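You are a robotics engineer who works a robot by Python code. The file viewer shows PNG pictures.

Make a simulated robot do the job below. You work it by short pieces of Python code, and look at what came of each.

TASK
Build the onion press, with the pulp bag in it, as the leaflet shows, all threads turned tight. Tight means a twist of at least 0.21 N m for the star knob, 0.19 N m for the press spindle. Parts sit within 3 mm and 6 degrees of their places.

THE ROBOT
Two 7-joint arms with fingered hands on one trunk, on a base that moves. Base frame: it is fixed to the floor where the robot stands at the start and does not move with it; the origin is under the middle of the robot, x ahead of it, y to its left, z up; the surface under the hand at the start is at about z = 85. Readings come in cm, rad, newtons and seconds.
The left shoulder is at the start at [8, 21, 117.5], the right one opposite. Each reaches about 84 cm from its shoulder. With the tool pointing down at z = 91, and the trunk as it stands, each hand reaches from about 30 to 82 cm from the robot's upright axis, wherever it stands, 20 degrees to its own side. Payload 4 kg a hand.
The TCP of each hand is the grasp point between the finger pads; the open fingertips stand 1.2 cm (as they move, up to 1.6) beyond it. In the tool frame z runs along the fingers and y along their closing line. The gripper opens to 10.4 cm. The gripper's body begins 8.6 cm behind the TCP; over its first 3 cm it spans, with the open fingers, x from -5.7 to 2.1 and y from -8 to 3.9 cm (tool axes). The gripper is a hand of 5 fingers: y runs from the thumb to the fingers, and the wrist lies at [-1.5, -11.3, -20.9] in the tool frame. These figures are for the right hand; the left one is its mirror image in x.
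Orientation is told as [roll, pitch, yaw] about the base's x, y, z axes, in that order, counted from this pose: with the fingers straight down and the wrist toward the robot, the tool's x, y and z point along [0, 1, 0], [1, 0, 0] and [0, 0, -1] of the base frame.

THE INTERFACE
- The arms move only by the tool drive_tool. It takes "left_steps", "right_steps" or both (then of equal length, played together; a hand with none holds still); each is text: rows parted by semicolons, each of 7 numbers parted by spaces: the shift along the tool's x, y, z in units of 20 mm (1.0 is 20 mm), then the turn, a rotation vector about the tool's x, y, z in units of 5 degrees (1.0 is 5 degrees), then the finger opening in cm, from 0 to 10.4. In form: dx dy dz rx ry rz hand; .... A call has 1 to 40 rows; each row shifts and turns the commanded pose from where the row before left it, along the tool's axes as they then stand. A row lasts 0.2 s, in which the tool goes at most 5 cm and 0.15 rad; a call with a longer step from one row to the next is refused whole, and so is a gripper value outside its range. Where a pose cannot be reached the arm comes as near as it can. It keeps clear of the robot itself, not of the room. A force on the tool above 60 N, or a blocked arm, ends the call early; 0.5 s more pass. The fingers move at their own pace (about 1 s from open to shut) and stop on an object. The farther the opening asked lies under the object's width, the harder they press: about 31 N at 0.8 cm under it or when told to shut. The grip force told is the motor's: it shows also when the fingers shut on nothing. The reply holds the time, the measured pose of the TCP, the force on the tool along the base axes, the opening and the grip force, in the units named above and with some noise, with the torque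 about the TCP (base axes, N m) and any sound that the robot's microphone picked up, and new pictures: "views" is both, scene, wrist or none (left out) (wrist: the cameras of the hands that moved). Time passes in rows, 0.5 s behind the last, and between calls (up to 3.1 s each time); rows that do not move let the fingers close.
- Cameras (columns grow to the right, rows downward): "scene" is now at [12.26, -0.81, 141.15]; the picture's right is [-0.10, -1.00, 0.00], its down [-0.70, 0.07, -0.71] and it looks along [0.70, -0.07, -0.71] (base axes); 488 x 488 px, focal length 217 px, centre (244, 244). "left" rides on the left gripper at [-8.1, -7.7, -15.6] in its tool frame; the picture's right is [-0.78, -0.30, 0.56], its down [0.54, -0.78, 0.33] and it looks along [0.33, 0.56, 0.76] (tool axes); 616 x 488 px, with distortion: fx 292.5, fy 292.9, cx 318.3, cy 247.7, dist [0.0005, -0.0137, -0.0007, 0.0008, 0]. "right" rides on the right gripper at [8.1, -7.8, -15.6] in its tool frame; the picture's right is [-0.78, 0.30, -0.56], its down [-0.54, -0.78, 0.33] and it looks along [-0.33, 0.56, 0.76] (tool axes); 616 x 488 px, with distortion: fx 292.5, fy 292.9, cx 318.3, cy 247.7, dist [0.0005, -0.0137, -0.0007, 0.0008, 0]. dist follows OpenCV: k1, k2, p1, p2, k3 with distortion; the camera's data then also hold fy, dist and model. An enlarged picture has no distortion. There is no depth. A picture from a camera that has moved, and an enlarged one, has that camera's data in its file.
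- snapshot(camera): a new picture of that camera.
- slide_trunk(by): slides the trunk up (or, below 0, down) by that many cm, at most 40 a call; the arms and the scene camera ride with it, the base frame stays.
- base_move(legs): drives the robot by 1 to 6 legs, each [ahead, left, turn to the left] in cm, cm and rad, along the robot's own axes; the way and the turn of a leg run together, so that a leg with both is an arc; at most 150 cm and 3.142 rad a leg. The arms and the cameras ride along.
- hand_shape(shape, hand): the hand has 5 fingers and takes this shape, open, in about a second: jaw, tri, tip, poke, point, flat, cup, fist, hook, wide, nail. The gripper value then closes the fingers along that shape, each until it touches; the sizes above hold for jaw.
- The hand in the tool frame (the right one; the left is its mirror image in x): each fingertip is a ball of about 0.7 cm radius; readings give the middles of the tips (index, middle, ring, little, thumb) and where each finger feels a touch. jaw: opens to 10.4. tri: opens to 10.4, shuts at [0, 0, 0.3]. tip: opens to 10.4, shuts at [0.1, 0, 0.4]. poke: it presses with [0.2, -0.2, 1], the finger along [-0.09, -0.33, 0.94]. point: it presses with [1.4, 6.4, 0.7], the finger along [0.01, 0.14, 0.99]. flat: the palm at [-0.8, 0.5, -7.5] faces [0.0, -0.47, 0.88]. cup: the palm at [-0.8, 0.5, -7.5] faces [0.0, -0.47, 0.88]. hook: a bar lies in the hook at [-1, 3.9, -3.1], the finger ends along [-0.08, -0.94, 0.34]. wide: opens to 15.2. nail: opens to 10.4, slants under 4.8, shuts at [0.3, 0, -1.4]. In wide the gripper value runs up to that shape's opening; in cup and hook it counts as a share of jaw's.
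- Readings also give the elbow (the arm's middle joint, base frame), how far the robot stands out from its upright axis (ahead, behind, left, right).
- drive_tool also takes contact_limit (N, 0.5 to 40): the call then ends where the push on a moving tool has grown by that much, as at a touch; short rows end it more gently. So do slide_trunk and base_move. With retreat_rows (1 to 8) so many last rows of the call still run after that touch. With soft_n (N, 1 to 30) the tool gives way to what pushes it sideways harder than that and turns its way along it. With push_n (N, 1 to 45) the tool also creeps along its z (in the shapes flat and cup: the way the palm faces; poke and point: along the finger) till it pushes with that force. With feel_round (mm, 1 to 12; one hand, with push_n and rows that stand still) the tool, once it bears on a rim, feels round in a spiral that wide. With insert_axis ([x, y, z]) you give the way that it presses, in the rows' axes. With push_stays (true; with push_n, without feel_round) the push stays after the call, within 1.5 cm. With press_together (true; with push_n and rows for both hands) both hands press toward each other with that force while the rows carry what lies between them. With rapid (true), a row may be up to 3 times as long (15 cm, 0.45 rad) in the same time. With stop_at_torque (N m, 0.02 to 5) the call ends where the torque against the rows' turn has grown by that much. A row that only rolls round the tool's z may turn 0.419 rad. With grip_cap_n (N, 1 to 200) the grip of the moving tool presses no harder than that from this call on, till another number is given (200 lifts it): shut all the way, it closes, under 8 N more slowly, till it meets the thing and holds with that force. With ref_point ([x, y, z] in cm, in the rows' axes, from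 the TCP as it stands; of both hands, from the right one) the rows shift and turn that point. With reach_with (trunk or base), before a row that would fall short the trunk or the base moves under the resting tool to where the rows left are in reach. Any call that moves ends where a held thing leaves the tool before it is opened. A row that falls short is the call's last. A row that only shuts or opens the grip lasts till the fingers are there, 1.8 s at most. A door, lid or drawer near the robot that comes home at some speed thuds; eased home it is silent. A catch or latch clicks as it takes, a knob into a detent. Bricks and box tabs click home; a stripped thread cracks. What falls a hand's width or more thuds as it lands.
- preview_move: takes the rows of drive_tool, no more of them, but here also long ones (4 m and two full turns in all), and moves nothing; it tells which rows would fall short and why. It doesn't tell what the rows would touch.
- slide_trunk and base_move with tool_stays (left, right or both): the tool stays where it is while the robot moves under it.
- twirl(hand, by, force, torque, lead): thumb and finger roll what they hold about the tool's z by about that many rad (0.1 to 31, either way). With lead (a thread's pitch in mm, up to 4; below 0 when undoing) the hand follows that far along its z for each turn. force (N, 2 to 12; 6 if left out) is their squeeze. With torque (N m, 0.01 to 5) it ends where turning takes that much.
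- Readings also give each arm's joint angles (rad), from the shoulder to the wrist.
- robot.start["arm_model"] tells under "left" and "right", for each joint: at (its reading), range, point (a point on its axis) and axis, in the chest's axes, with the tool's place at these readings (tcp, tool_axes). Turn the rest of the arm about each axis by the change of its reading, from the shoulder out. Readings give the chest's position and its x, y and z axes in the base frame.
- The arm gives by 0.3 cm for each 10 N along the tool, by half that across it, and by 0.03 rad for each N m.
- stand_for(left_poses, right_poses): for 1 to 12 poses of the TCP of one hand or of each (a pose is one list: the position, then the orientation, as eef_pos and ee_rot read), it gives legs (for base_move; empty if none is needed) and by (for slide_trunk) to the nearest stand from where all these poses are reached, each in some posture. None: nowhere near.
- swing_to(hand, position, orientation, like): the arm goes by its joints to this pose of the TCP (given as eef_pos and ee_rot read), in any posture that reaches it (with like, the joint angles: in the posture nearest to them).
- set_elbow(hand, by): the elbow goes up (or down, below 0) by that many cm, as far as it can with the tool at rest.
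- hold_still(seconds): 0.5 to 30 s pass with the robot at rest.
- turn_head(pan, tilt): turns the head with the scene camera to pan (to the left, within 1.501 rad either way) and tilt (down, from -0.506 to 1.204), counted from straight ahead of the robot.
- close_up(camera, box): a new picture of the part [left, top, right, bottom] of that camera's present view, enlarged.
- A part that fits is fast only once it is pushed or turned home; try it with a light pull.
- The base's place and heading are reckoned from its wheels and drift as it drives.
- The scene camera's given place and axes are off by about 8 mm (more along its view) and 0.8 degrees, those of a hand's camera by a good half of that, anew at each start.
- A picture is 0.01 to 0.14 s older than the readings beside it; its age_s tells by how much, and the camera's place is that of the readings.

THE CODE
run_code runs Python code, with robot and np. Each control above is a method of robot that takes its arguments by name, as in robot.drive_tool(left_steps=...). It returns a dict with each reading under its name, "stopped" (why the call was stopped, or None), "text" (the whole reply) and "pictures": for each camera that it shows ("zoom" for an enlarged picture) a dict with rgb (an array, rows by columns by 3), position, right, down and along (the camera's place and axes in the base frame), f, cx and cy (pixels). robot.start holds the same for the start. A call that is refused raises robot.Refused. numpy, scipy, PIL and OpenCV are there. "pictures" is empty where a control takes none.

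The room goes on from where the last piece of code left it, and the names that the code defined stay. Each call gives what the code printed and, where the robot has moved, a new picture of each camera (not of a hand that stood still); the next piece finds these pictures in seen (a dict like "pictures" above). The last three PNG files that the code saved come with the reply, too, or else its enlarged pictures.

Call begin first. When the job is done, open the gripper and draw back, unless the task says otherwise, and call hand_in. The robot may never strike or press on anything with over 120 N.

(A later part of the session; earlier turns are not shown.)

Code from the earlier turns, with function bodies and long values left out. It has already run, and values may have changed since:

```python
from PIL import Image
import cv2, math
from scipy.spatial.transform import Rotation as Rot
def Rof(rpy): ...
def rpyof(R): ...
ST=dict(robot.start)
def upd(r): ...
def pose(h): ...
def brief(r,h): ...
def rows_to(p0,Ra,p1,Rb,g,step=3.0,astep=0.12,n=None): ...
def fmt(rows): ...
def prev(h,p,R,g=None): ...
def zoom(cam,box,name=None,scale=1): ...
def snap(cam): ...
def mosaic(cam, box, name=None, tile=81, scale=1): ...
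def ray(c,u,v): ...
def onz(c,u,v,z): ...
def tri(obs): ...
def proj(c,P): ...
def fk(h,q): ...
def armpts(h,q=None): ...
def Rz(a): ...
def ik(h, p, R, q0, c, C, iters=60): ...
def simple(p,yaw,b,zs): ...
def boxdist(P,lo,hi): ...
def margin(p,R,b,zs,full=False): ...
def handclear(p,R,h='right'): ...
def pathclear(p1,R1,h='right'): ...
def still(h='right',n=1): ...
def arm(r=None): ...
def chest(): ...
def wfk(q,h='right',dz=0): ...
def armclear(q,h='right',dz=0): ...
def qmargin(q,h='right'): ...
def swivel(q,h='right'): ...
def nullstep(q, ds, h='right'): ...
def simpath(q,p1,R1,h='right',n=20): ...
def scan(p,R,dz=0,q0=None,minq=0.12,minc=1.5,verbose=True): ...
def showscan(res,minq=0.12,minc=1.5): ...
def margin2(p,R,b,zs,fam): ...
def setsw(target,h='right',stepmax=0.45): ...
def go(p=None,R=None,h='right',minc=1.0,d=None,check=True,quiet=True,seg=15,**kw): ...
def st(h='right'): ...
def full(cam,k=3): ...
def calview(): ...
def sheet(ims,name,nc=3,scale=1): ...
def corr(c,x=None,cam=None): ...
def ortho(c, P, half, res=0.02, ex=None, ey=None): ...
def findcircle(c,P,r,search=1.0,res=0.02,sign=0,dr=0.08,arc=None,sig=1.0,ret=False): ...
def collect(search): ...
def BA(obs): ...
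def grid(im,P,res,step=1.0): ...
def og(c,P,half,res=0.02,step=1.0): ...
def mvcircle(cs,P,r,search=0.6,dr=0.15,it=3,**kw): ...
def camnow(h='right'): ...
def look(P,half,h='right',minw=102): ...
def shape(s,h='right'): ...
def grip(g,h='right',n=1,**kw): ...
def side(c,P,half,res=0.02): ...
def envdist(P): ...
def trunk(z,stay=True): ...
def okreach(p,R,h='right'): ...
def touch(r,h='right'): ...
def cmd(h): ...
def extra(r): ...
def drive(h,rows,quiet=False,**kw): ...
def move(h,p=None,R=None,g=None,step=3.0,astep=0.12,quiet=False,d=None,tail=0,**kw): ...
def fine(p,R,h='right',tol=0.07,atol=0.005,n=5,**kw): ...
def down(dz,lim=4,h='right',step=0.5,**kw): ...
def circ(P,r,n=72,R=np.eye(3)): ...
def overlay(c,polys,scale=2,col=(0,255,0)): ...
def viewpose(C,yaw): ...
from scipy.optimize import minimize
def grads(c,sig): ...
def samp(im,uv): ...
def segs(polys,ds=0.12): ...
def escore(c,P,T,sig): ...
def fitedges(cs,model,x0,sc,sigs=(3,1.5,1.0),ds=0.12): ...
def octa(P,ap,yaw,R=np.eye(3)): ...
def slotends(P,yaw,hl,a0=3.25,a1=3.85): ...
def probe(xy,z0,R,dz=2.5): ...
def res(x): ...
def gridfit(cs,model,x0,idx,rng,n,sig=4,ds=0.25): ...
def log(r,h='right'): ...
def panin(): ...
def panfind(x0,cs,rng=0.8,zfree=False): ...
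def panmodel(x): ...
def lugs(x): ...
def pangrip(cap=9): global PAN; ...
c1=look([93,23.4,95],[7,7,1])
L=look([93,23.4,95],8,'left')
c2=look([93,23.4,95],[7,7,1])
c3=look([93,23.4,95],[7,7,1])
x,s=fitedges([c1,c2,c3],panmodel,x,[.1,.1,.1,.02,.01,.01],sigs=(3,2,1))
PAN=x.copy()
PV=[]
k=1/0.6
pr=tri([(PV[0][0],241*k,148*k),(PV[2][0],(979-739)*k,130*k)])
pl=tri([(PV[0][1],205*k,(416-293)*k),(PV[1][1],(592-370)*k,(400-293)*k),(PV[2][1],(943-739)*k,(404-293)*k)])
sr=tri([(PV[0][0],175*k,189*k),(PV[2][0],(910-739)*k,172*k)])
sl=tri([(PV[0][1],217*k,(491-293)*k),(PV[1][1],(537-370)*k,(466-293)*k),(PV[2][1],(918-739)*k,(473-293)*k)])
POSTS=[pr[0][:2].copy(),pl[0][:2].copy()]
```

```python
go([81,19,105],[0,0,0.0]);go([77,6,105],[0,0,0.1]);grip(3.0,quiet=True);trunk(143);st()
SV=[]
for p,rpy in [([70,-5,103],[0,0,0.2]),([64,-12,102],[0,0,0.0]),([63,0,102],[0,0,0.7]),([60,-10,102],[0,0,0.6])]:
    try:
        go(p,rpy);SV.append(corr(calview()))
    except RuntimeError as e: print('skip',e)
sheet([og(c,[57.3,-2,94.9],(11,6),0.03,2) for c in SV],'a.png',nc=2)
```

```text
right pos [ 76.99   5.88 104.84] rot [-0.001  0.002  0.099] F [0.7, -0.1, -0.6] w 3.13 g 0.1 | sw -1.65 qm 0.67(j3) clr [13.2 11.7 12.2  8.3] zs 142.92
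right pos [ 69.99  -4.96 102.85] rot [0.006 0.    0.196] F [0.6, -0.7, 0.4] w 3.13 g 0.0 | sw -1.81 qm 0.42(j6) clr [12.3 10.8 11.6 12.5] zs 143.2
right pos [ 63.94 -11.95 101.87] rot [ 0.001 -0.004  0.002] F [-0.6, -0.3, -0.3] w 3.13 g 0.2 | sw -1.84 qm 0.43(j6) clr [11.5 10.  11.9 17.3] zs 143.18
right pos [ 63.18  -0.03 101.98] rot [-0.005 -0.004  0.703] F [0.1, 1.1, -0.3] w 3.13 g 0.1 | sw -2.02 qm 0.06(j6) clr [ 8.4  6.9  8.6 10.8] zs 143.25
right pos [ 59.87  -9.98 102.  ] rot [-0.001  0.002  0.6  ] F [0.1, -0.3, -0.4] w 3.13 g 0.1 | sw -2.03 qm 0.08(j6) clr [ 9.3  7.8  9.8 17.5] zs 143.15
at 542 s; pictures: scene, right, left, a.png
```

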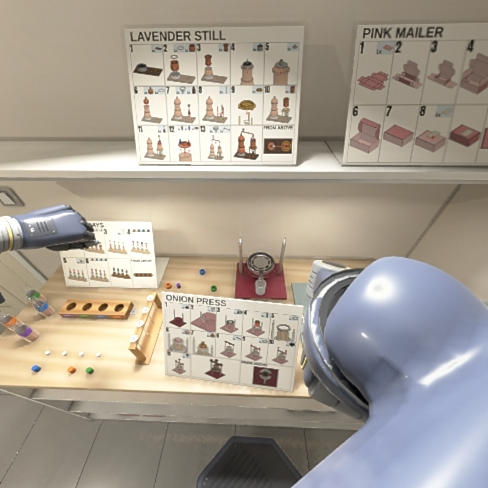

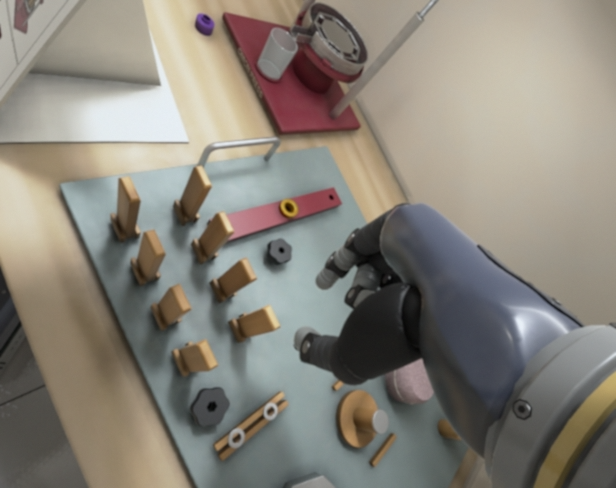

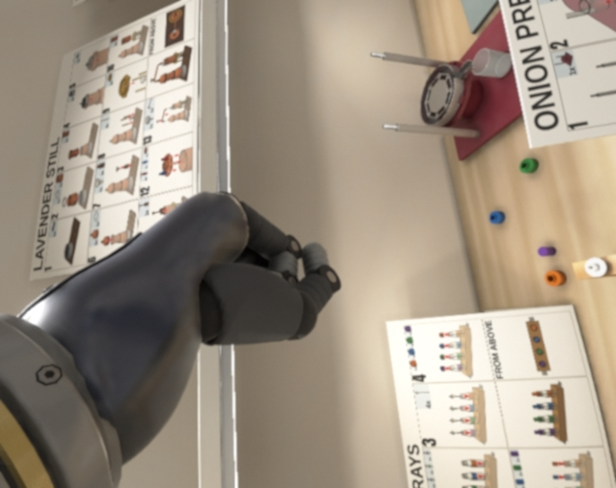

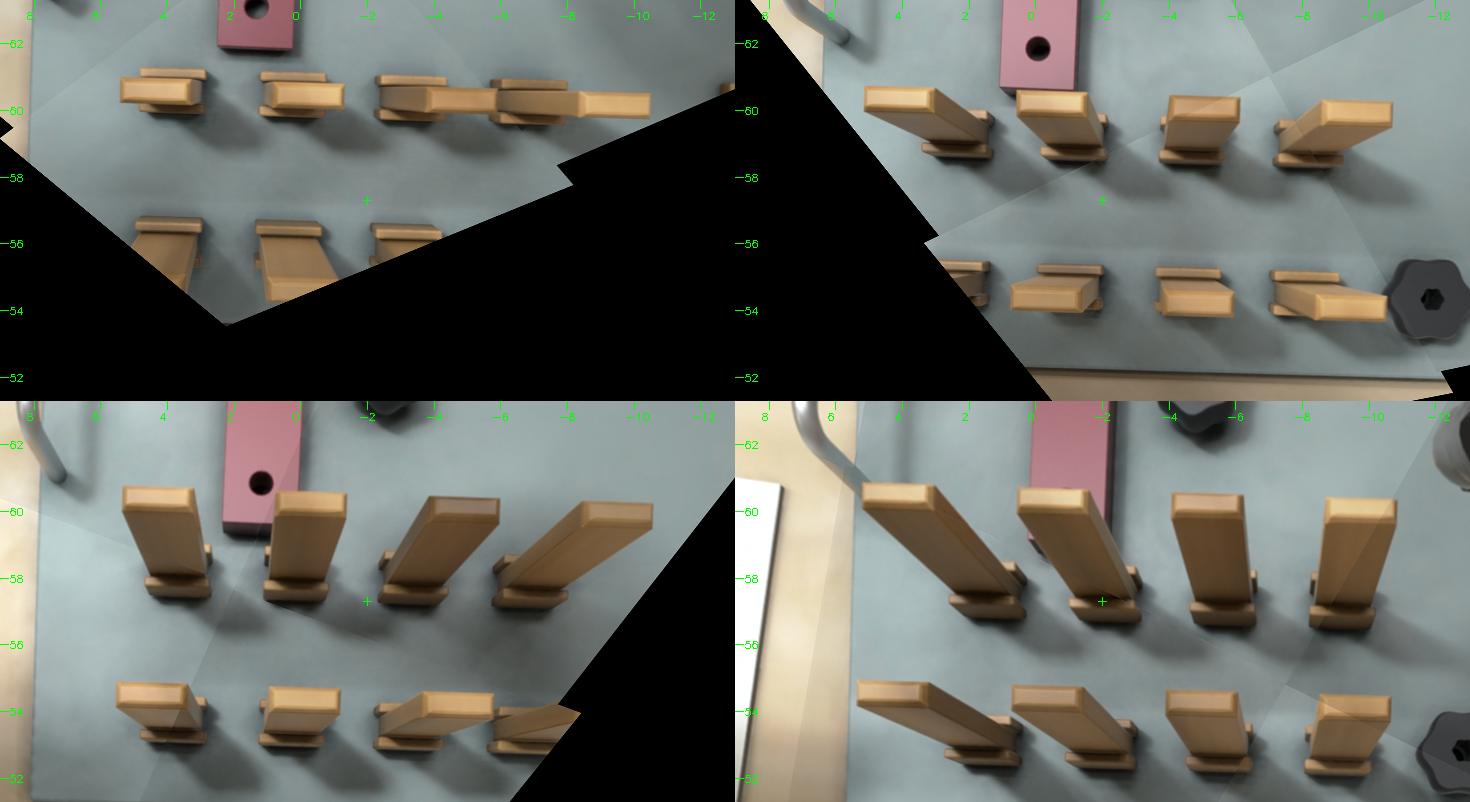

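```python
SD=dict(w=1.07,t=0.36,L=8.5,ch=0.12)
def stavepolys(P,M,C,z0=0.3,z1=None,top=True,bottom=False,sd=None):
    # P top centre, M columns: n (normal), u (width), up ; C camera position ; silhouette and near edges
    sd=sd or SD;w,t,Ln,ch=sd['w'],sd['t'],sd['L'],sd['ch'];z1=Ln-ch if z1 is None else z1
    c=M.T@(np.array(C)-P);v=np.array([[t,w-ch],[t-ch,w],[-t+ch,w],[-t,w-ch],[-t,-w+ch],[-t+ch,-w],[t-ch,-w],[t,-w+ch]])
    d=v-c[:2];base=math.atan2(-c[1],-c[0]);an=np.angle(np.exp(1j*(np.arctan2(d[:,1],d[:,0])-base)));i0,i1=an.argmin(),an.argmax()
    o=[[[*v[i],-z0],[*v[i],-z1]] for i in (i0,i1)]
    sx,sy=np.sign(c[0]),np.sign(c[1])
    if top:
        o.append([[-sx*(t-ch*.4),-w+ch,-ch*.4],[-sx*(t-ch*.4),w-ch,-ch*.4]]);o.append([[-t+ch,-sy*(w-ch*.4),-ch*.4],[t-ch,-sy*(w-ch*.4),-ch*.4]])
        o.append([[sx*t,-w+ch,-ch],[sx*t,w-ch,-ch]]);o.append([[-t+ch,sy*w,-ch],[t-ch,sy*w,-ch]])
    if bottom:
        o.append([[sx*t,-w+ch,-Ln+ch],[sx*t,w-ch,-Ln+ch]]);o.append([[-t+ch,sy*w,-Ln+ch],[t-ch,sy*w,-Ln+ch]])
    return [P+np.array(q)@M.T for q in o]
def fitmulti(cs,model,x0,sc,sigs=(2,1),ds=0.1):
    x=np.array(x0,float);sc=np.array(sc,float);fr=sc>0
    for sig in sigs:
        def f(y):
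            xx=x.copy();xx[fr]+=y*sc[fr];return -sum(escore(c,*segs(model(xx,c),ds),sig) for c in cs)/len(cs)
        n=fr.sum();o=minimize(f,np.zeros(n),method='Nelder-Mead',options=dict(initial_simplex=np.vstack([np.zeros(n),np.eye(n)*sig/2]),xatol=0.03,fatol=1e-5,maxfev=500))
        x[fr]+=o.x*sc[fr]
    return x,-o.fun
ST0={'b1':(60.55,4.25),'b2':(60.4,-0.3),'b3':(60.3,-4.95),'b4':(60.1,-9.6),'f1':(54.55,4.4),'f2':(54.35,-0.15),'f3':(54.2,-4.8),'f4':(54.1,-9.45)}
STV={}
for k,(x_,y_) in ST0.items():
    cs=SV if k[0]=='b' else SV[1:] if k in('f2','f3') else SV[2:] if k=='f1' else [SV[1],SV[3]]
    x,s=fitmulti(cs,lambda x,c:stavepolys(x[:3],Rz(x[3]),c['position'],z1=5,sd=dict(w=x[4],t=x[5],L=8.5,ch=0.12)),[x_,y_,94.85,-0.033,1.07,0.36],[.05,.05,.1,.02,.02,.02]);STV[k]=x;print(k,x,round(s,3))
c=SV[3];im=overlay(c,sum([stavepolys(x[:3],Rz(x[3]),c['position'],z1=6.5) for x in STV.values()],[]),1)
Image.fromarray(im[450:1150,250:850]).resize((1020,1190)).save('a.png')
```

```text
b1 [60.506  4.315 94.836  0.056  1.114  0.395] 0.344
b2 [60.43  -0.362 94.515 -0.033  1.124  0.416] 0.33
b3 [60.283 -5.11  94.506 -0.035  1.121  0.411] 0.354
b4 [60.119 -9.791 94.769 -0.07   1.11   0.414] 0.302
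f1 [54.746  4.736 93.857 -0.004  1.245  0.367] 0.387
f2 [54.384 -0.356 94.962 -0.032  1.169  0.391] 0.293
f3 [54.28  -4.915 94.719 -0.081  1.139  0.386] 0.304
f4 [54.042 -9.57  95.246 -0.019  1.095  0.414] 0.305
at 542 s; pictures: a.png
```

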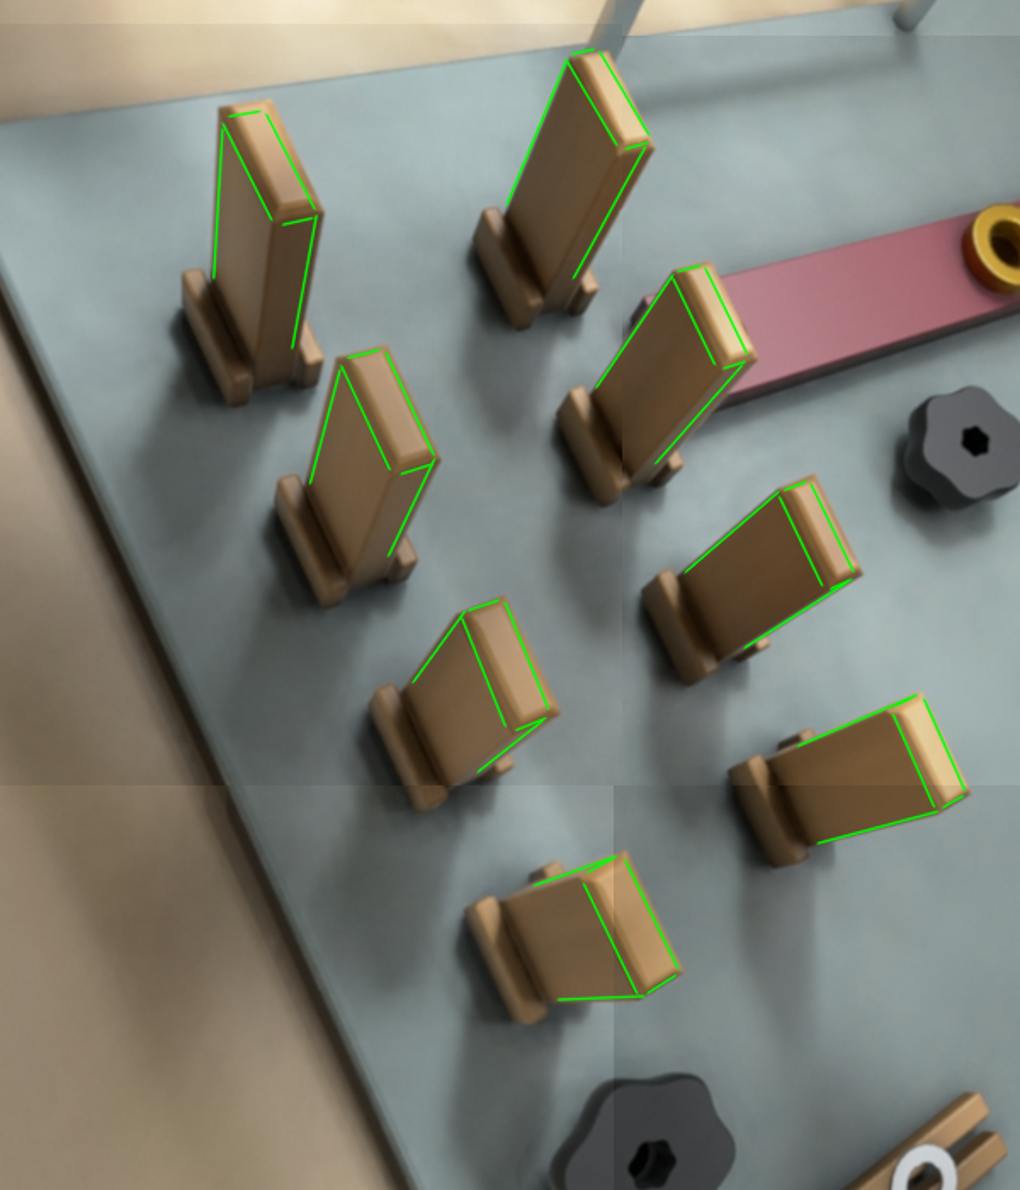

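```python
SD=dict(w=1.09,t=0.385,L=8.5,ch=0.12);STZ=94.75
for k,(x_,y_) in ST0.items():
    cs=SV if k[0]=='b' else SV[1:] if k in('f2','f3') else SV[2:] if k=='f1' else [SV[1],SV[3]]
    x,s=fitmulti(cs,lambda x,c:stavepolys(x[:3],Rz(x[3]),c['position'],z1=5),[x_,y_,STZ,-0.035],[.05,.05,0,0]);STV[k]=x
print({k:v[:2].round(2).tolist() for k,v in STV.items()})
def Ry(a): return Rot.from_rotvec([0,a,0]).as_matrix()
def toolR(yaw,lean=0): return Rof([0,0,yaw])@Ry(-lean)   # lean>0: hand body toward tool +x
print(toolR(0,0.2)@[0,0,-1])
TIPM=np.array([0.04,-0.08,0.35]);GD=0.9
def pickstave(k,yaw,lean=0,edge=False,cap=12):
    x=STV[k];R=toolR(x[3]+yaw,lean);g0=3.5 if edge else 2.1
    T=np.array([x[0],x[1],STZ-GD])-R@TIPM
    grip(g0,quiet=True);go(T+[0,0,5],R);fine(T+[0,0,3],R,n=3)
    a=look([x[0],x[1],93],2.5)
    x2,s=fitmulti([a],lambda x,c:stavepolys(x[:3],Rz(x[3]),c['position'],z1=5),x,[.06,.06,0,0],sigs=(5,3,1.5));print('stave',x2-x,round(s,3))
    if np.linalg.norm(x2-x)<0.35: T=np.array([x2[0],x2[1],STZ-GD])-R@TIPM
    im0=overlay(a,stavepolys(x2[:3],Rz(x2[3]),a['position'],z1=6.5),1)
    okreach(T,R);r=move('right',T,R,step=0.5,contact_limit=3,quiet=True)
    if r['stopped']: raise RuntimeError('hit')
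    print(fine(T,R,n=4,tol=0.06));st()
    r=grip(0,n=3,grip_cap_n=cap,quiet=True);log(r)
    p,R=pose('right');global SIN
    SIN=(R.T@(np.array([x2[0],x2[1],STZ])-p),R.T@Rz(x[3]))
    r=move('right',d=[0,0,2.2],step=0.4,quiet=True,tail=1);log(r)
    return im0
def inhand(c=None,show=True):
    # refine the stave's pose in the hand from one picture
    global SIN
    p,R=pose('right');P0=p+R@SIN[0];M0=R@SIN[1]
    if c is None: c=look(P0+[0,0,-4.5],[2,2,4.8])
    tips=np.array(ST['right_fingertips']);G=P0-M0[:,2]*GD
    def pm(x):
        M=Rot.from_rotvec(x[3:6]).as_matrix()@M0;return G+x[:3]+M[:,2]*GD,M
    def model(x,c): return stavepolys(*pm(x),c['position'],z0=1.5,top=True,bottom=True)
    x=gridfit([c],lambda x:model(x,c),np.zeros(6),[3,4],[0.09,0.09],[9,9],5,0.2)
    x,s=fitmulti([c],model,x,[.04,.04,0,.008,.008,.02],sigs=(5,3,1.5))
    P,M=pm(x);SIN=(R.T@(P-p),R.T@M);print('inhand',x,round(s,3))
    return overlay(c,model(x,c),1)
go([64,-6,103],[0,0,0]);st()
im0=pickstave('b3',0)
go(d=[3,0,7],step=1.5);still();im1=inhand()
sheet([im0,im1],'a.png',scale=1.2)
```

```text
{'b1': [60.58, 4.33], 'b2': [60.45, -0.4], 'b3': [60.28, -5.1], 'b4': [60.16, -9.82], 'f1': [54.61, 4.49], 'f2': [54.39, -0.3], 'f3': [54.25, -4.94], 'f4': [54.08, -9.6]}
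[0.    0.199 0.98 ]
right pos [ 64.02  -6.1  102.93] rot [ 0.002 -0.003  0.   ] F [0.3, 0.9, 0.1] w 3.13 g 0.1 | sw -1.82 qm 0.40(j6) clr [11.9 10.4 11.5 13.2] zs 143.17
stave [-0.247  0.296  0.     0.   ] 0.298
[-0.087  0.063 -0.05 ]
right pos [60.45 -5.21 94.25] rot [ 0.001  0.003 -0.033] F [0.1, 0.5, -0.2] w 2.16 g 0.0 | sw -1.84 qm 0.51(j3) clr [8.6 7.1 7.6 9.7] zs 143.19
 z [60.45, -5.21, 94.25] F [-0.2, 1.1, -0.7] T [-0.01, -0.02, -0.02] w 0.61 g 12.4 [[0.17, 0.89, 0.43], [-0.86, -0.41, -5.36], [-2.46, -0.7, -6.22], [-3.64, -0.69, -6.72], [-0.08, -0.8, 0.18]] ['[[0.11, 0.49, 0.24], -, -, -, [0.12, -0.28, 0.31]]'] 
 z [60.29, -5.14, 96.42] F [0.2, -0.1, 0.2] T [0.04, 0.03, 0.02] w 0.61 g 11.8 [[0.17, 0.89, 0.43], [-0.76, -0.26, -5.82], [-2.46, -0.45, -6.6], [-3.74, -0.58, -7.12], [-0.08, -0.8, 0.18]] ['[[0.05, 0.53, 0.28], -, -, -, [0.09, -0.31, 0.37]]'] 
inhand [-0.034  0.058  0.    -0.036 -0.005 -0.099] 0.372
at 558 s; pictures: scene, right, a.png
```

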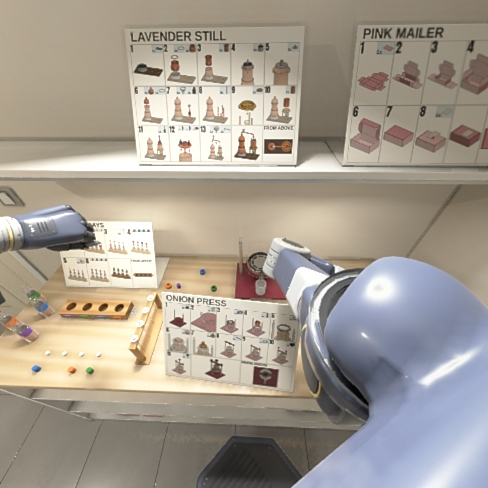

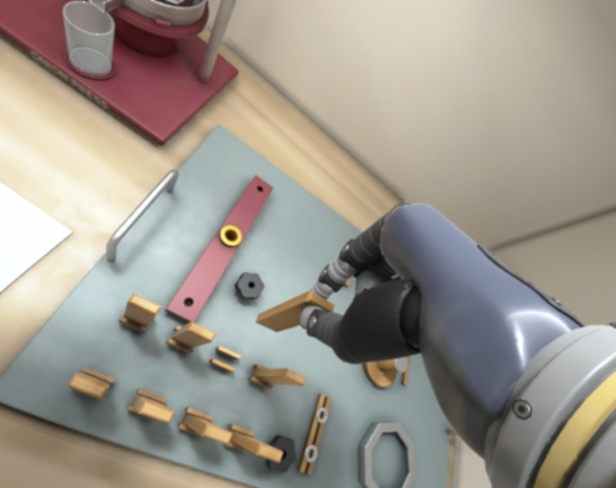

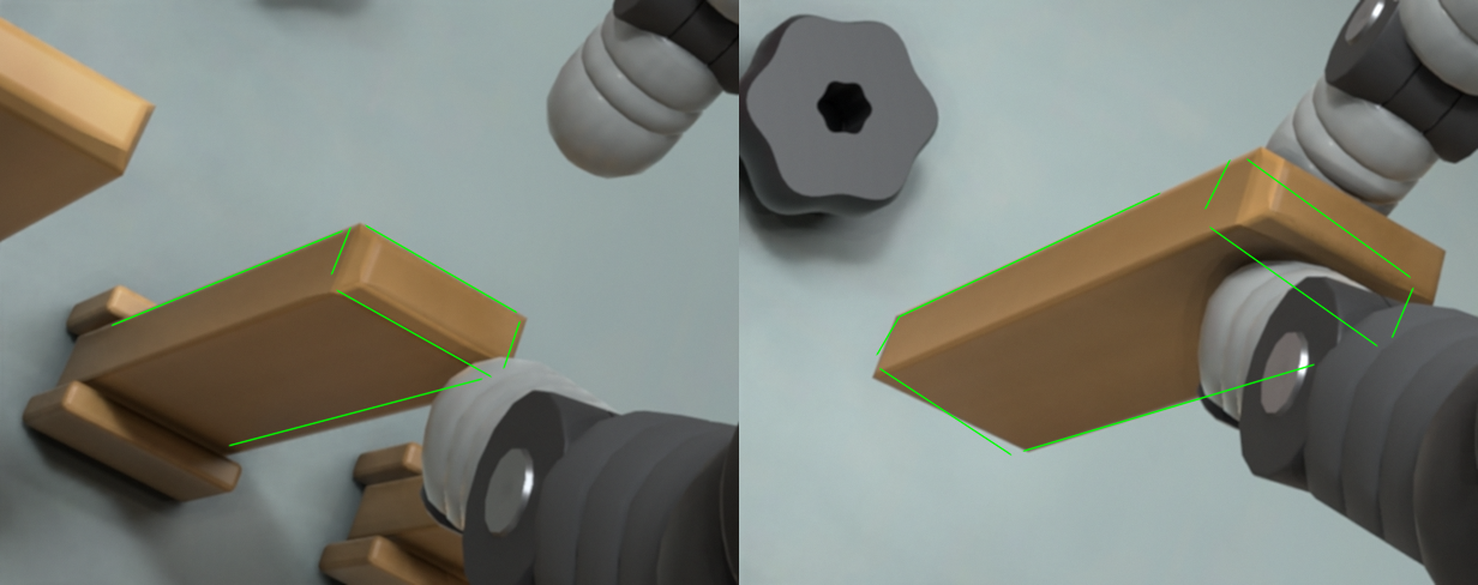

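```python
def stavepolys(P,M,C,z0=0.15,z1=None,top=True,bottom=False,sd=None,inner=False):
    sd=sd or SD;w,t,Ln,ch=sd['w'],sd['t'],sd['L'],sd['ch'];z1=Ln-ch if z1 is None else z1
    c=M.T@(np.array(C)-P);v=np.array([[t,w],[-t,w],[-t,-w],[t,-w]])
    d=v-c[:2];base=math.atan2(-c[1],-c[0]);an=np.angle(np.exp(1j*(np.arctan2(d[:,1],d[:,0])-base)));i0,i1=an.argmin(),an.argmax()
    o=[[[*v[i],-z0],[*v[i],-z1]] for i in (i0,i1)]
    sx,sy=np.sign(c[0]),np.sign(c[1])
    if inner: o.append([[sx*t,sy*w,-z0],[sx*t,sy*w,-z1]])
    if top:
        o.append([[-sx*t,-w,-ch],[-sx*t,w,-ch]]);o.append([[-t,-sy*w,-ch],[t,-sy*w,-ch]])
    if bottom:
        o.append([[sx*t,-w,-Ln+ch],[sx*t,w,-Ln+ch]]);o.append([[-t,sy*w,-Ln+ch],[t,sy*w,-Ln+ch]])
    return [P+np.array(q)@M.T for q in o]
B4=[]
for p,rpy in [([68,-9,103],[0,0,0.3]),([65,-14,104],[0,0,-0.7]),([62,-16,104],[0,0,-1.5]),([64,-17,104],[0,0,0.3])]:
    try:
        go(p,rpy);still();B4.append(look([60.15,-9.7,92],[2,2,4]))
    except RuntimeError as e: print('skip',e)
x,s=fitmulti(B4,lambda x,c:stavepolys(x[:3],Rz(x[3]),c['position'],z1=6,sd=dict(w=x[4],t=x[5],L=8.5,ch=0.1)),[60.1,-9.7,95.0,-0.035,1.07,0.38],[.05,.05,.1,.02,.02,.02],sigs=(5,3,1.5));print(x,s)
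sheet([overlay(c,stavepolys(x[:3],Rz(x[3]),c['position'],z1=7,sd=dict(w=x[4],t=x[5],L=8.5,ch=0.1),inner=True),1) for c in B4],'a.png',nc=2)
```

```text
[60.149 -9.718 94.395 -0.038  1.092  0.397] 0.329210345767319
at 571 s; pictures: scene, right, a.png
```

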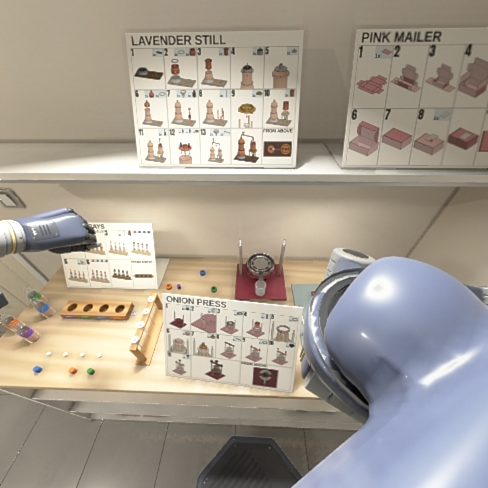

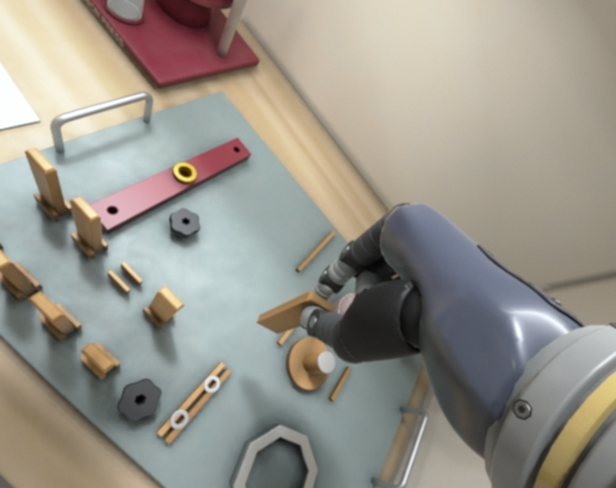

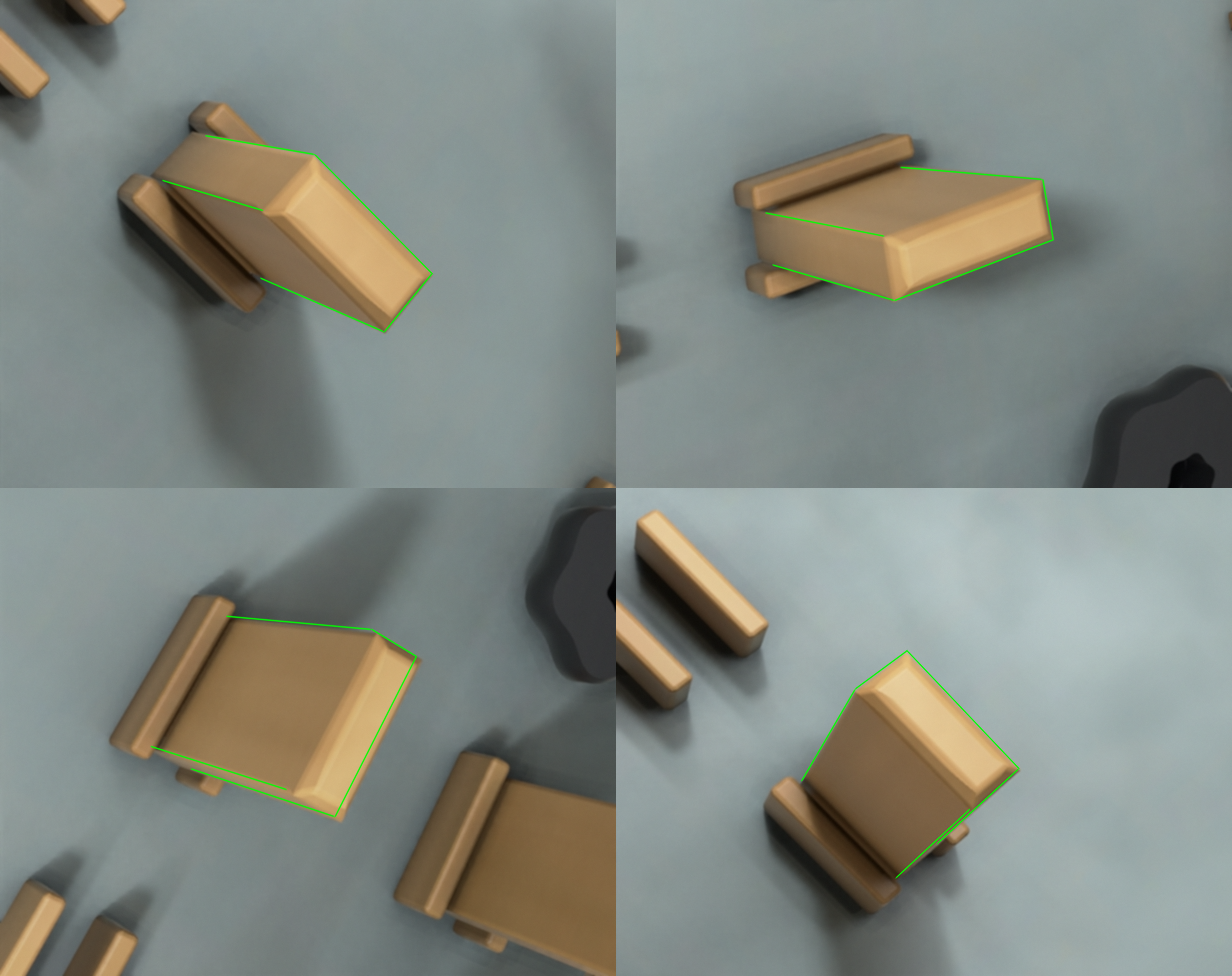

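```python
print(tri([(B4[0],352,247),(B4[1],975-616,240),(B4[2],363,735-488),(B4[3],941-616,725-488)]))
def rect(P,M,t,w): return P+np.array([[t,w,0],[-t,w,0],[-t,-w,0],[t,-w,0],[t,w,0]])@M.T
def stavepolys(P,M,C,z0=0,z1=None,top=True,bottom=False,sd=None,inner=False):
    # silhouette of the chamfered box
    from scipy.spatial import ConvexHull
    sd=sd or SD;w,t,Ln,ch,ci=sd['w'],sd['t'],sd['L'],sd['ch'],sd['ci']
    s4=np.array([[1,1],[-1,1],[-1,-1],[1,-1]])
    lv=[(ci,0),(0,-ch),(0,-Ln+ch),(ci,-Ln)] if z1 is None else [(ci,0),(0,-ch),(0,-z1)]
    v=np.vstack([np.c_[s4*[t-i_,w-i_],np.full(4,z)] for i_,z in lv]);Pw=P+v@M.T
    d=Pw-np.array(C);ax=d.mean(0);ax/=np.linalg.norm(ax);e1=np.cross(ax,M[:,0]);e1/=np.linalg.norm(e1);e2=np.cross(ax,e1)
    uv=np.c_[d@e1,d@e2]/(d@ax)[:,None];h=ConvexHull(uv).vertices;o=[]
    for i,j in zip(h,np.roll(h,-1)):
        if z1 is not None and i>=8 and j>=8: continue
        if not top and i<8 and j<8: continue
        o.append(Pw[[i,j]])
    return o
def sdx(x): return dict(w=x[4],t=x[5],L=8.5,ch=x[6],ci=x[7])
x,s=fitmulti(B4,lambda x,c:stavepolys(x[:3],Rz(x[3]),c['position'],z1=6.5,sd=sdx(x))+[rect(x[:3],Rz(x[3]),x[5]-x[7],x[4]-x[7])],[60.15,-9.72,94.8,-0.038,1.08,0.39,0.3,0.11],[.03,.03,.1,.01,.01,.01,.05,.02],sigs=(3,1.5,1.5));print(x,s)
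sheet([overlay(c,stavepolys(x[:3],Rz(x[3]),c['position'],z1=7,sd=sdx(x))+[rect(x[:3],Rz(x[3]),x[5]-x[7],x[4]-x[7])],1)[80:400,100:500] for c in B4],'a.png',nc=4,scale=0.9)
```

```text
(array([60.118, -9.659, 94.666]), [0.028, 0.051, 0.078, 0.053])
[60.149 -9.718 94.616 -0.035  1.089  0.401  0.377  0.079] 0.3168550687617723
at 571 s; pictures: a.png
```

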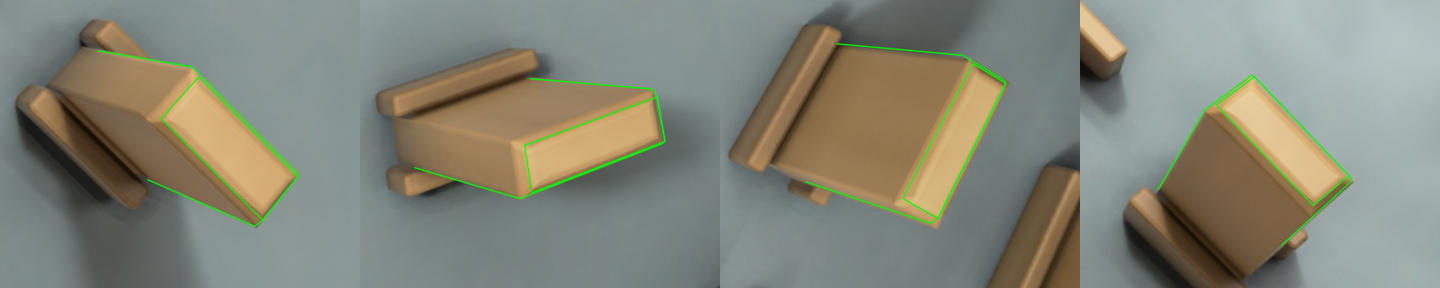

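```python
SD=dict(w=1.08,t=0.39,L=8.4,ch=0.16,ci=0.11);STZ=94.67
def ball(c,P,r):
    d=P-c['position'];d/=np.linalg.norm(d);e1=np.cross(d,[0,0,1]);e1/=np.linalg.norm(e1);return circ(P,r,36,np.array([e1,np.cross(d,e1),d]).T)
def tipballs(c,r=0.72):
    p,R=pose('right');return [ball(c,p+R@np.array(ST['right_fingertips'][i]),r) for i in (0,4)]
def woodmask(c):
    h=cv2.cvtColor(c['rgb'],cv2.COLOR_RGB2HSV).astype(float);return ((h[...,0]>8)&(h[...,0]<24)&(h[...,1]>85)&(h[...,2]>50))
def fingermask(c):
    h=cv2.cvtColor(c['rgb'],cv2.COLOR_RGB2HSV).astype(float);return h[...,1]<28
go([68,-24,104],[0,0,0]);still()
p,R=pose('right');c=look(p+[0,0,-3.5],[2,2,4.8]);HC=c
M0=Rz(0.0);G=p+R@[0.08,0.1,0.33]
def pm(x):
    M=Rot.from_rotvec(x[3:6]).as_matrix()@M0;return G+x[:3]+M[:,2]*GD,M
def model(x,c): return stavepolys(*pm(x),c['position'])
best=[]
for dy in (-0.2,0,0.2):
  for dz in (-0.2,0.3):
    x=gridfit([c],lambda x:model(x,c),[0,dy,dz,0,0,0],[3,4],[0.09,0.09],[7,7],5,0.2)
    x,s=fitmulti([c],model,x,[.03,.04,.06,.008,.008,.02],sigs=(5,3,1.5));best.append((s,x));print(x,round(s,3))
x=max(best,key=lambda t:t[0])[1]
sheet([overlay(c,model(x,c)+tipballs(c),2)],'a.png')
```

```text
[-0.061  0.178  0.011 -0.011  0.04  -0.002] 0.357
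[-0.092  0.209  0.07  -0.012  0.038  0.003] 0.358
[-0.09   0.206  0.066 -0.012  0.038  0.   ] 0.358
[-0.094  0.211  0.074 -0.013  0.038  0.002] 0.358
[-0.091  0.207  0.068 -0.012  0.038  0.   ] 0.358
[-0.078  0.194  0.043 -0.012  0.039 -0.001] 0.358
at 573 s; pictures: scene, right, a.png
```

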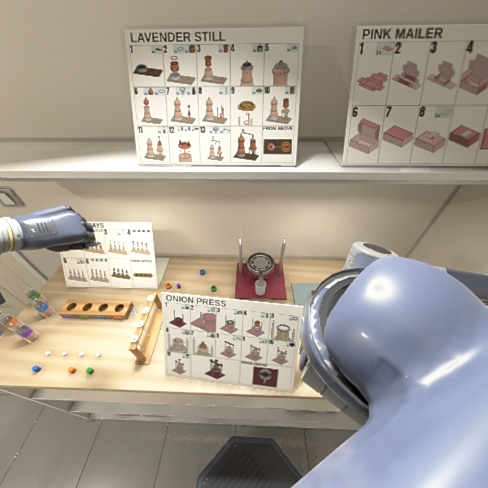

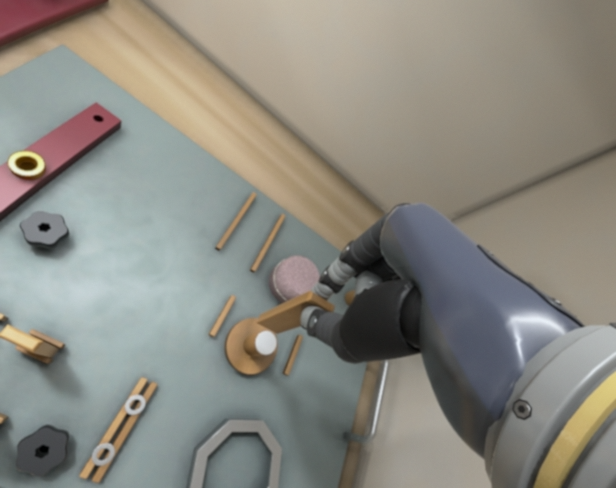

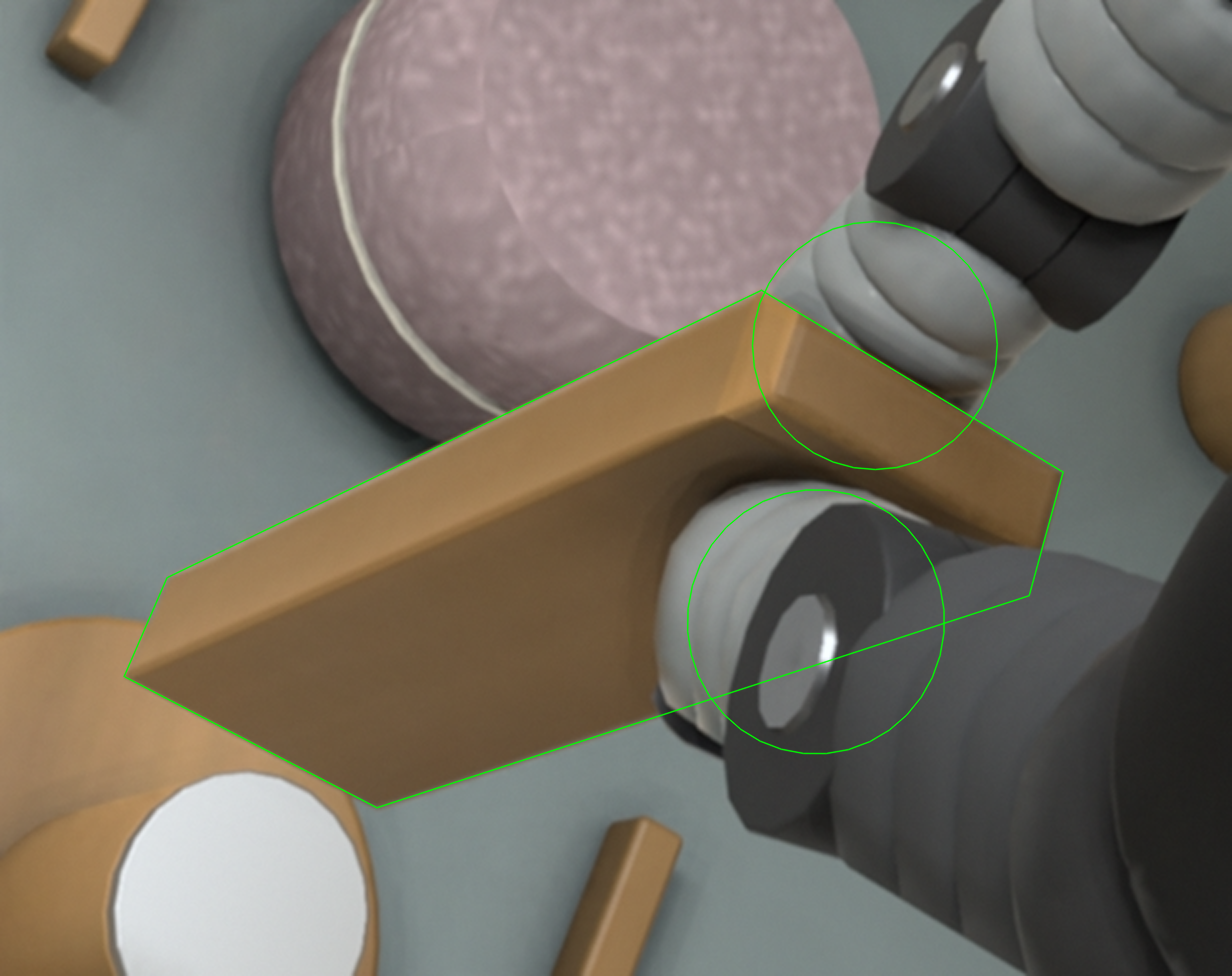

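```python
P_,M_=pm(x);SIN=(R.T@(P_-p),R.T@M_)
FING=[[(0.1,0.9,0.4),(0.2,1.9,-0.95),(0.3,3.1,-3.4),(0.6,3.2,-8.3)],[(-1.1,3.3,-8.5),(-1,3.3,-3.1),(-.9,.5,-3),(-.86,-.43,-4.7)],[(-2.9,3,-8.6),(-2.7,3,-3.8),(-2.55,.2,-3.8),(-2.5,-.7,-5.6)],[(-4.9,2.4,-8.0),(-4.2,2.4,-4.8),(-3.8,0,-4.8),(-3.65,-.77,-6.2)],[(0,-.9,.3),(0,-1.9,-1.7),(0.3,-3.1,-5.2)],[(-4.9,2.8,-7.4),(-4.9,-3,-10.3)],[(1.5,2.8,-7.4),(1.5,-3,-10.3)],[(1.2,-3.3,-6),(1.2,-3.3,-10)]]
FPTS=np.vstack([np.linspace(a,b,6) for f in FING for a,b in zip(f[:-1],f[1:])])
def postclear(p,R):
    P=np.array(p)+FPTS@R.T;d=99
    for c in POSTS:
        r=np.linalg.norm(P[:,:2]-c,axis=1)
        d=min(d,np.hypot(np.maximum(r-0.7,0),np.maximum(P[:,2]-106.7,0)).min(),np.hypot(np.maximum(r-0.4,0),np.maximum(P[:,2]-109.65,0)).min())
    return d-0.9
HS=[((0,0,0),1.2),((0,2.5,-4),1.5),((0,-2.5,-4),1.5),((-2,0,-9),3.0),((-1.5,-4,-11.5),4.0),((-1.5,-7.1,-15.3),4.8),((-1.5,-11.35,-20.9),6.3),((8.6,-8.6,-16.8),3.5)]
PAN=np.array([92.84,23.51,95.12,-0.055,0,0]);SLA=3.55
def slot(k,pan=None):
    pan=PAN if pan is None else pan;a=pan[3]+k*np.pi/4;return pan[:3]+SLA*np.array([np.cos(a),np.sin(a),0]),a
def placepose(k,h,pan=None):
    # tool pose with the stave upright, its foot h over the pan's top at slot k
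    S,a=slot(k,pan);R0_=pose('right')[1];best=None
    for a_ in (a,a+np.pi):
        R=Rz(a_)@SIN[1].T;yw=rpyof(R)[2]
        if abs(yw)<1.2: best=R
    return S+[0,0,h+SD['L']]-best@SIN[0],best
def inhand(c=None,wide=True,zfree=True):
    global SIN
    p,R=pose('right');P0=p+R@SIN[0];M0=R@SIN[1]
    if c is None: c=look(P0+[0,0,-4.4],[2,2,4.8])
    G=P0-M0[:,2]*GD
    def pm(x):
        M=Rot.from_rotvec(x[3:6]).as_matrix()@M0;return G+x[:3]+M[:,2]*GD,M
    def model(x,c): return stavepolys(*pm(x),c['position'])
    res=[]
    for d in ([[0,0],[.15,0],[-.15,0],[0,.15],[0,-.15]] if wide else [[0,0]]):
        x=np.r_[d,0,0,0,0.]
        if wide: x=gridfit([c],lambda x:model(x,c),x,[3,4],[0.09,0.09],[7,7],5,0.25)
        x,s=fitmulti([c],model,x,[.03,.03,.05*zfree,.008,.008,.02],sigs=(5,3,1.5) if wide else (2.5,1.5));res.append((s-0.02*abs(x[2]),x))
    s,x=max(res,key=lambda t:t[0]);P,M=pm(x);SIN=(R.T@(P-p),R.T@M);print('inhand',x,round(s,3))
    return overlay(c,model(x,c),1)
def measure(k):
    # slot and stave foot from the same hand pose
    still();p,R=pose('right');cp=look(PAN[:3],[5.5,5.5,0.5])
    x,s=fitedges([cp],lambda x:panmodel(x)[:-1],PAN,[.05,.05,0,.01,0,0],sigs=(3,1.5,1))
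    P0=p+R@SIN[0];c=look(P0+[0,0,-5],[2,2,5.2]);inhand(c,wide=False,zfree=False)
    P=p+R@SIN[0];M=R@SIN[1];foot=P-M[:,2]*SD['L'];S,a=slot(k,x)
    print('pan',x[:4],round(s,3),'foot-slot',foot-S,'tilt',M[:2,2],'yaw err',round(float(np.angle(np.exp(2j*(math.atan2(M[1,0],M[0,0])-a)))/2),3))
    im=overlay(c,stavepolys(P,M,c['position'])+[rect(S,Rz(a),0.45,1.145),rect([foot[0],foot[1],S[2]],M,0.39,1.08)],1)
    return x,im
go([74,-6,105],[0,0,0]);trunk(138);go([81,18,105],[0,0,0])
T,Rt=placepose(0,1.5);print(T,rpyof(Rt),postclear(T-[0,0,3],Rt))
go([85,T[1],T[2]+0.5],Rt);go(T,Rt,step=1.5,contact_limit=3);fine(T,Rt,n=3);st()
xp,im=measure(0);L=look([93,23.4,98],8,'left')
sheet([im,side(L,[93,23.4,99],(10,8),0.033)],'a.png')
```

```text
[ 96.354  23.023 104.372] [ 0.012 -0.034 -0.061] 2.6524961164873266
right pos [ 96.32  23.05 104.39] rot [ 0.02  -0.035 -0.062] F [-0.5, 0.3, -0.2] w 0.62 g 12.2 | sw -1.60 qm 0.83(j2) clr [15.3 13.8  7.5  3.3] zs 138.05
inhand [-0.163 -0.04   0.     0.013 -0.003 -0.024] 0.354
pan [92.994 23.508 95.12  -0.056] 0.383 foot-slot [-0.313  0.154  1.522] tilt [-0.005 -0.021] yaw err -0.024
at 590 s; pictures: scene, right, left, a.png
```

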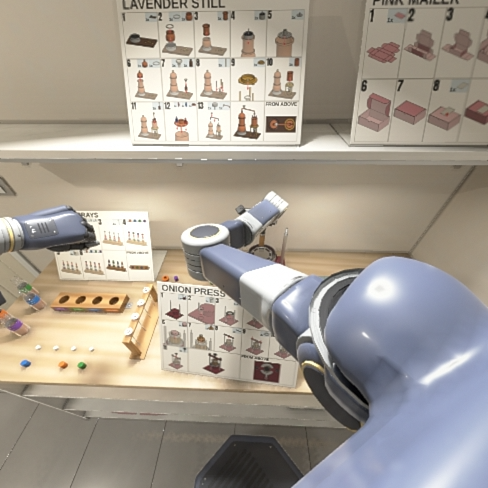

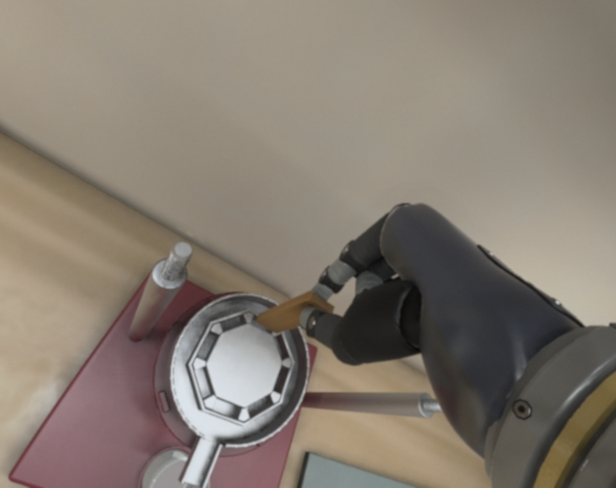

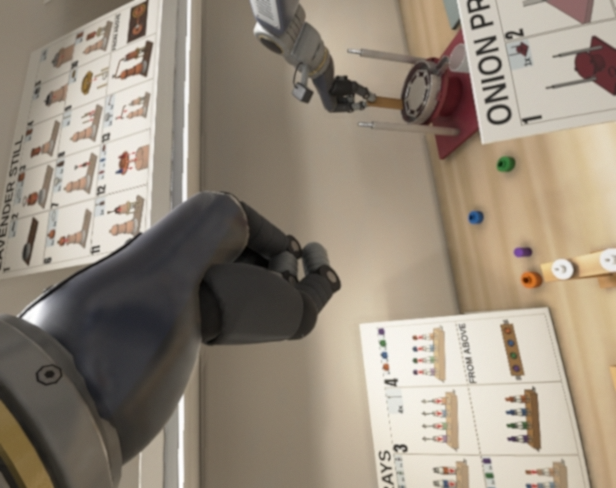

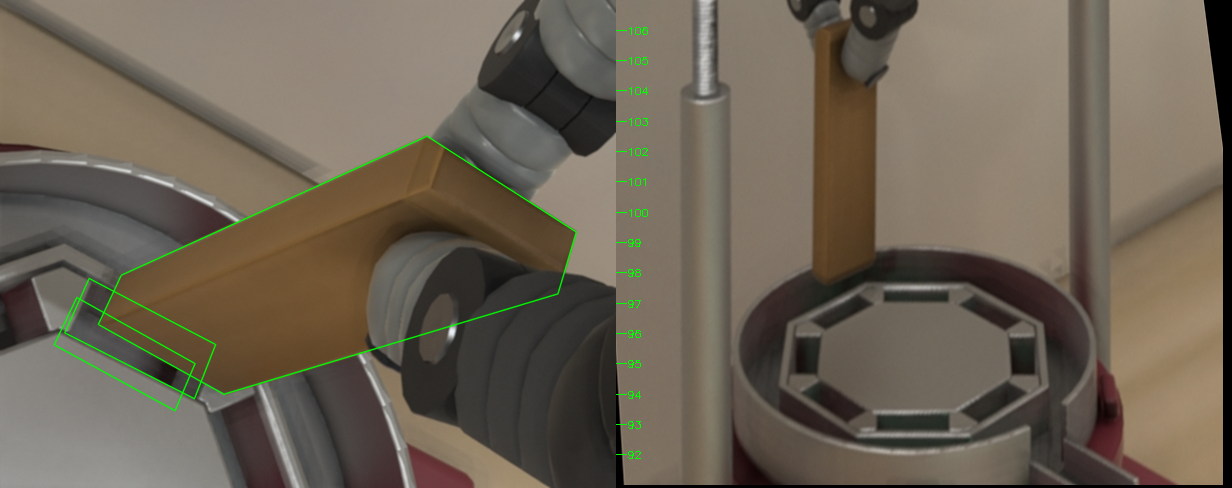

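```python
def footerr(k,x):
    p,R=pose('right');P=p+R@SIN[0];M=R@SIN[1];return P-M[:,2]*SD['L']-slot(k,x)[0]
def align(k,xp,h=0.4,tol=0.075,n=5):
    for i in range(n):
        T,Rt=placepose(k,h,xp)
        if i>0 and np.linalg.norm(Rot.from_matrix(pose('right')[1].T@Rt).as_rotvec())<0.02:
            Rt=cmd('right')[1];T=cmd('right')[0]-0.8*(footerr(k,xp)-[0,0,h])
        r=move('right',T,Rt,step=0.4,quiet=True,tail=2,contact_limit=3)
        if r['stopped']: raise RuntimeError('touch in align')
        xp,im=measure(k)
        if np.linalg.norm(footerr(k,xp)[:2])<tol: break
    return xp,im
xp,im=align(0,xp)
r=down(2.2,3.0,step=0.15);log(r);print('foot',footerr(0,xp))
p,R=pose('right');c=look(p+[0,0,-4],[2,2,5.2]);L=look([93,23.4,98],8,'left')
sheet([im,c['rgb'],side(L,[93,23.4,99],(9,8),0.033)],'a.png',scale=0.8)
```

```text
inhand [ 0.061 -0.086  0.    -0.     0.027  0.001] 0.204
pan [93.028 23.521 95.12  -0.062] 0.398 foot-slot [-0.304 -0.08   0.459] tilt [ 0.029 -0.003] yaw err 0.01
inhand [-0.087  0.198  0.    -0.004 -0.029  0.024] 0.354
pan [92.902 23.575 95.12  -0.056] 0.393 foot-slot [0.141 0.011 0.446] tilt [-0.023  0.004] yaw err 0.02
inhand [ 0.044 -0.141  0.     0.     0.002 -0.001] 0.352
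pan [92.954 23.432 95.12  -0.057] 0.386 foot-slot [ 0.023 -0.063  0.437] tilt [-0.003  0.005] yaw err 0.003
  >> stopped in row 15 (right hand): the force on the tool changed by as much as was asked; the commanded pose now lies on the row's line, as far along as the tool got
t=597.5 right pos [96.84, 23.04, 101.62] rot [0.003, -0.027, -0.061] F [0.1, -0.5, 0.8] T [-0.04, 0.01, -0.01] w 0.61 g 12.1 stop: stopped in row 15 (right hand): the force on the tool changed by as much as was asked; the commanded pose now lies on the row's line, as far along as the tool got
 z [96.84, 23.04, 101.62] F [0.1, -0.5, 0.8] T [-0.04, 0.01, -0.01] w 0.61 g 12.1 [[0.11, 0.79, 0.27], [-0.81, -0.28, -5.9], [-2.46, -0.45, -6.6], [-3.74, -0.58, -7.12], [0.1, -0.9, 0.31]] ['[[0.14, 0.41, 0.36], -, -, -, [0.09, -0.42, 0.26]]'] stopped in row 15 (right hand): the force on the tool changed by as much as was asked; the commanded pose now lies on the row's line, as far along as the tool got
foot [ 0.194  0.039 -1.251]
at 598 s; pictures: scene, right, a.png
```

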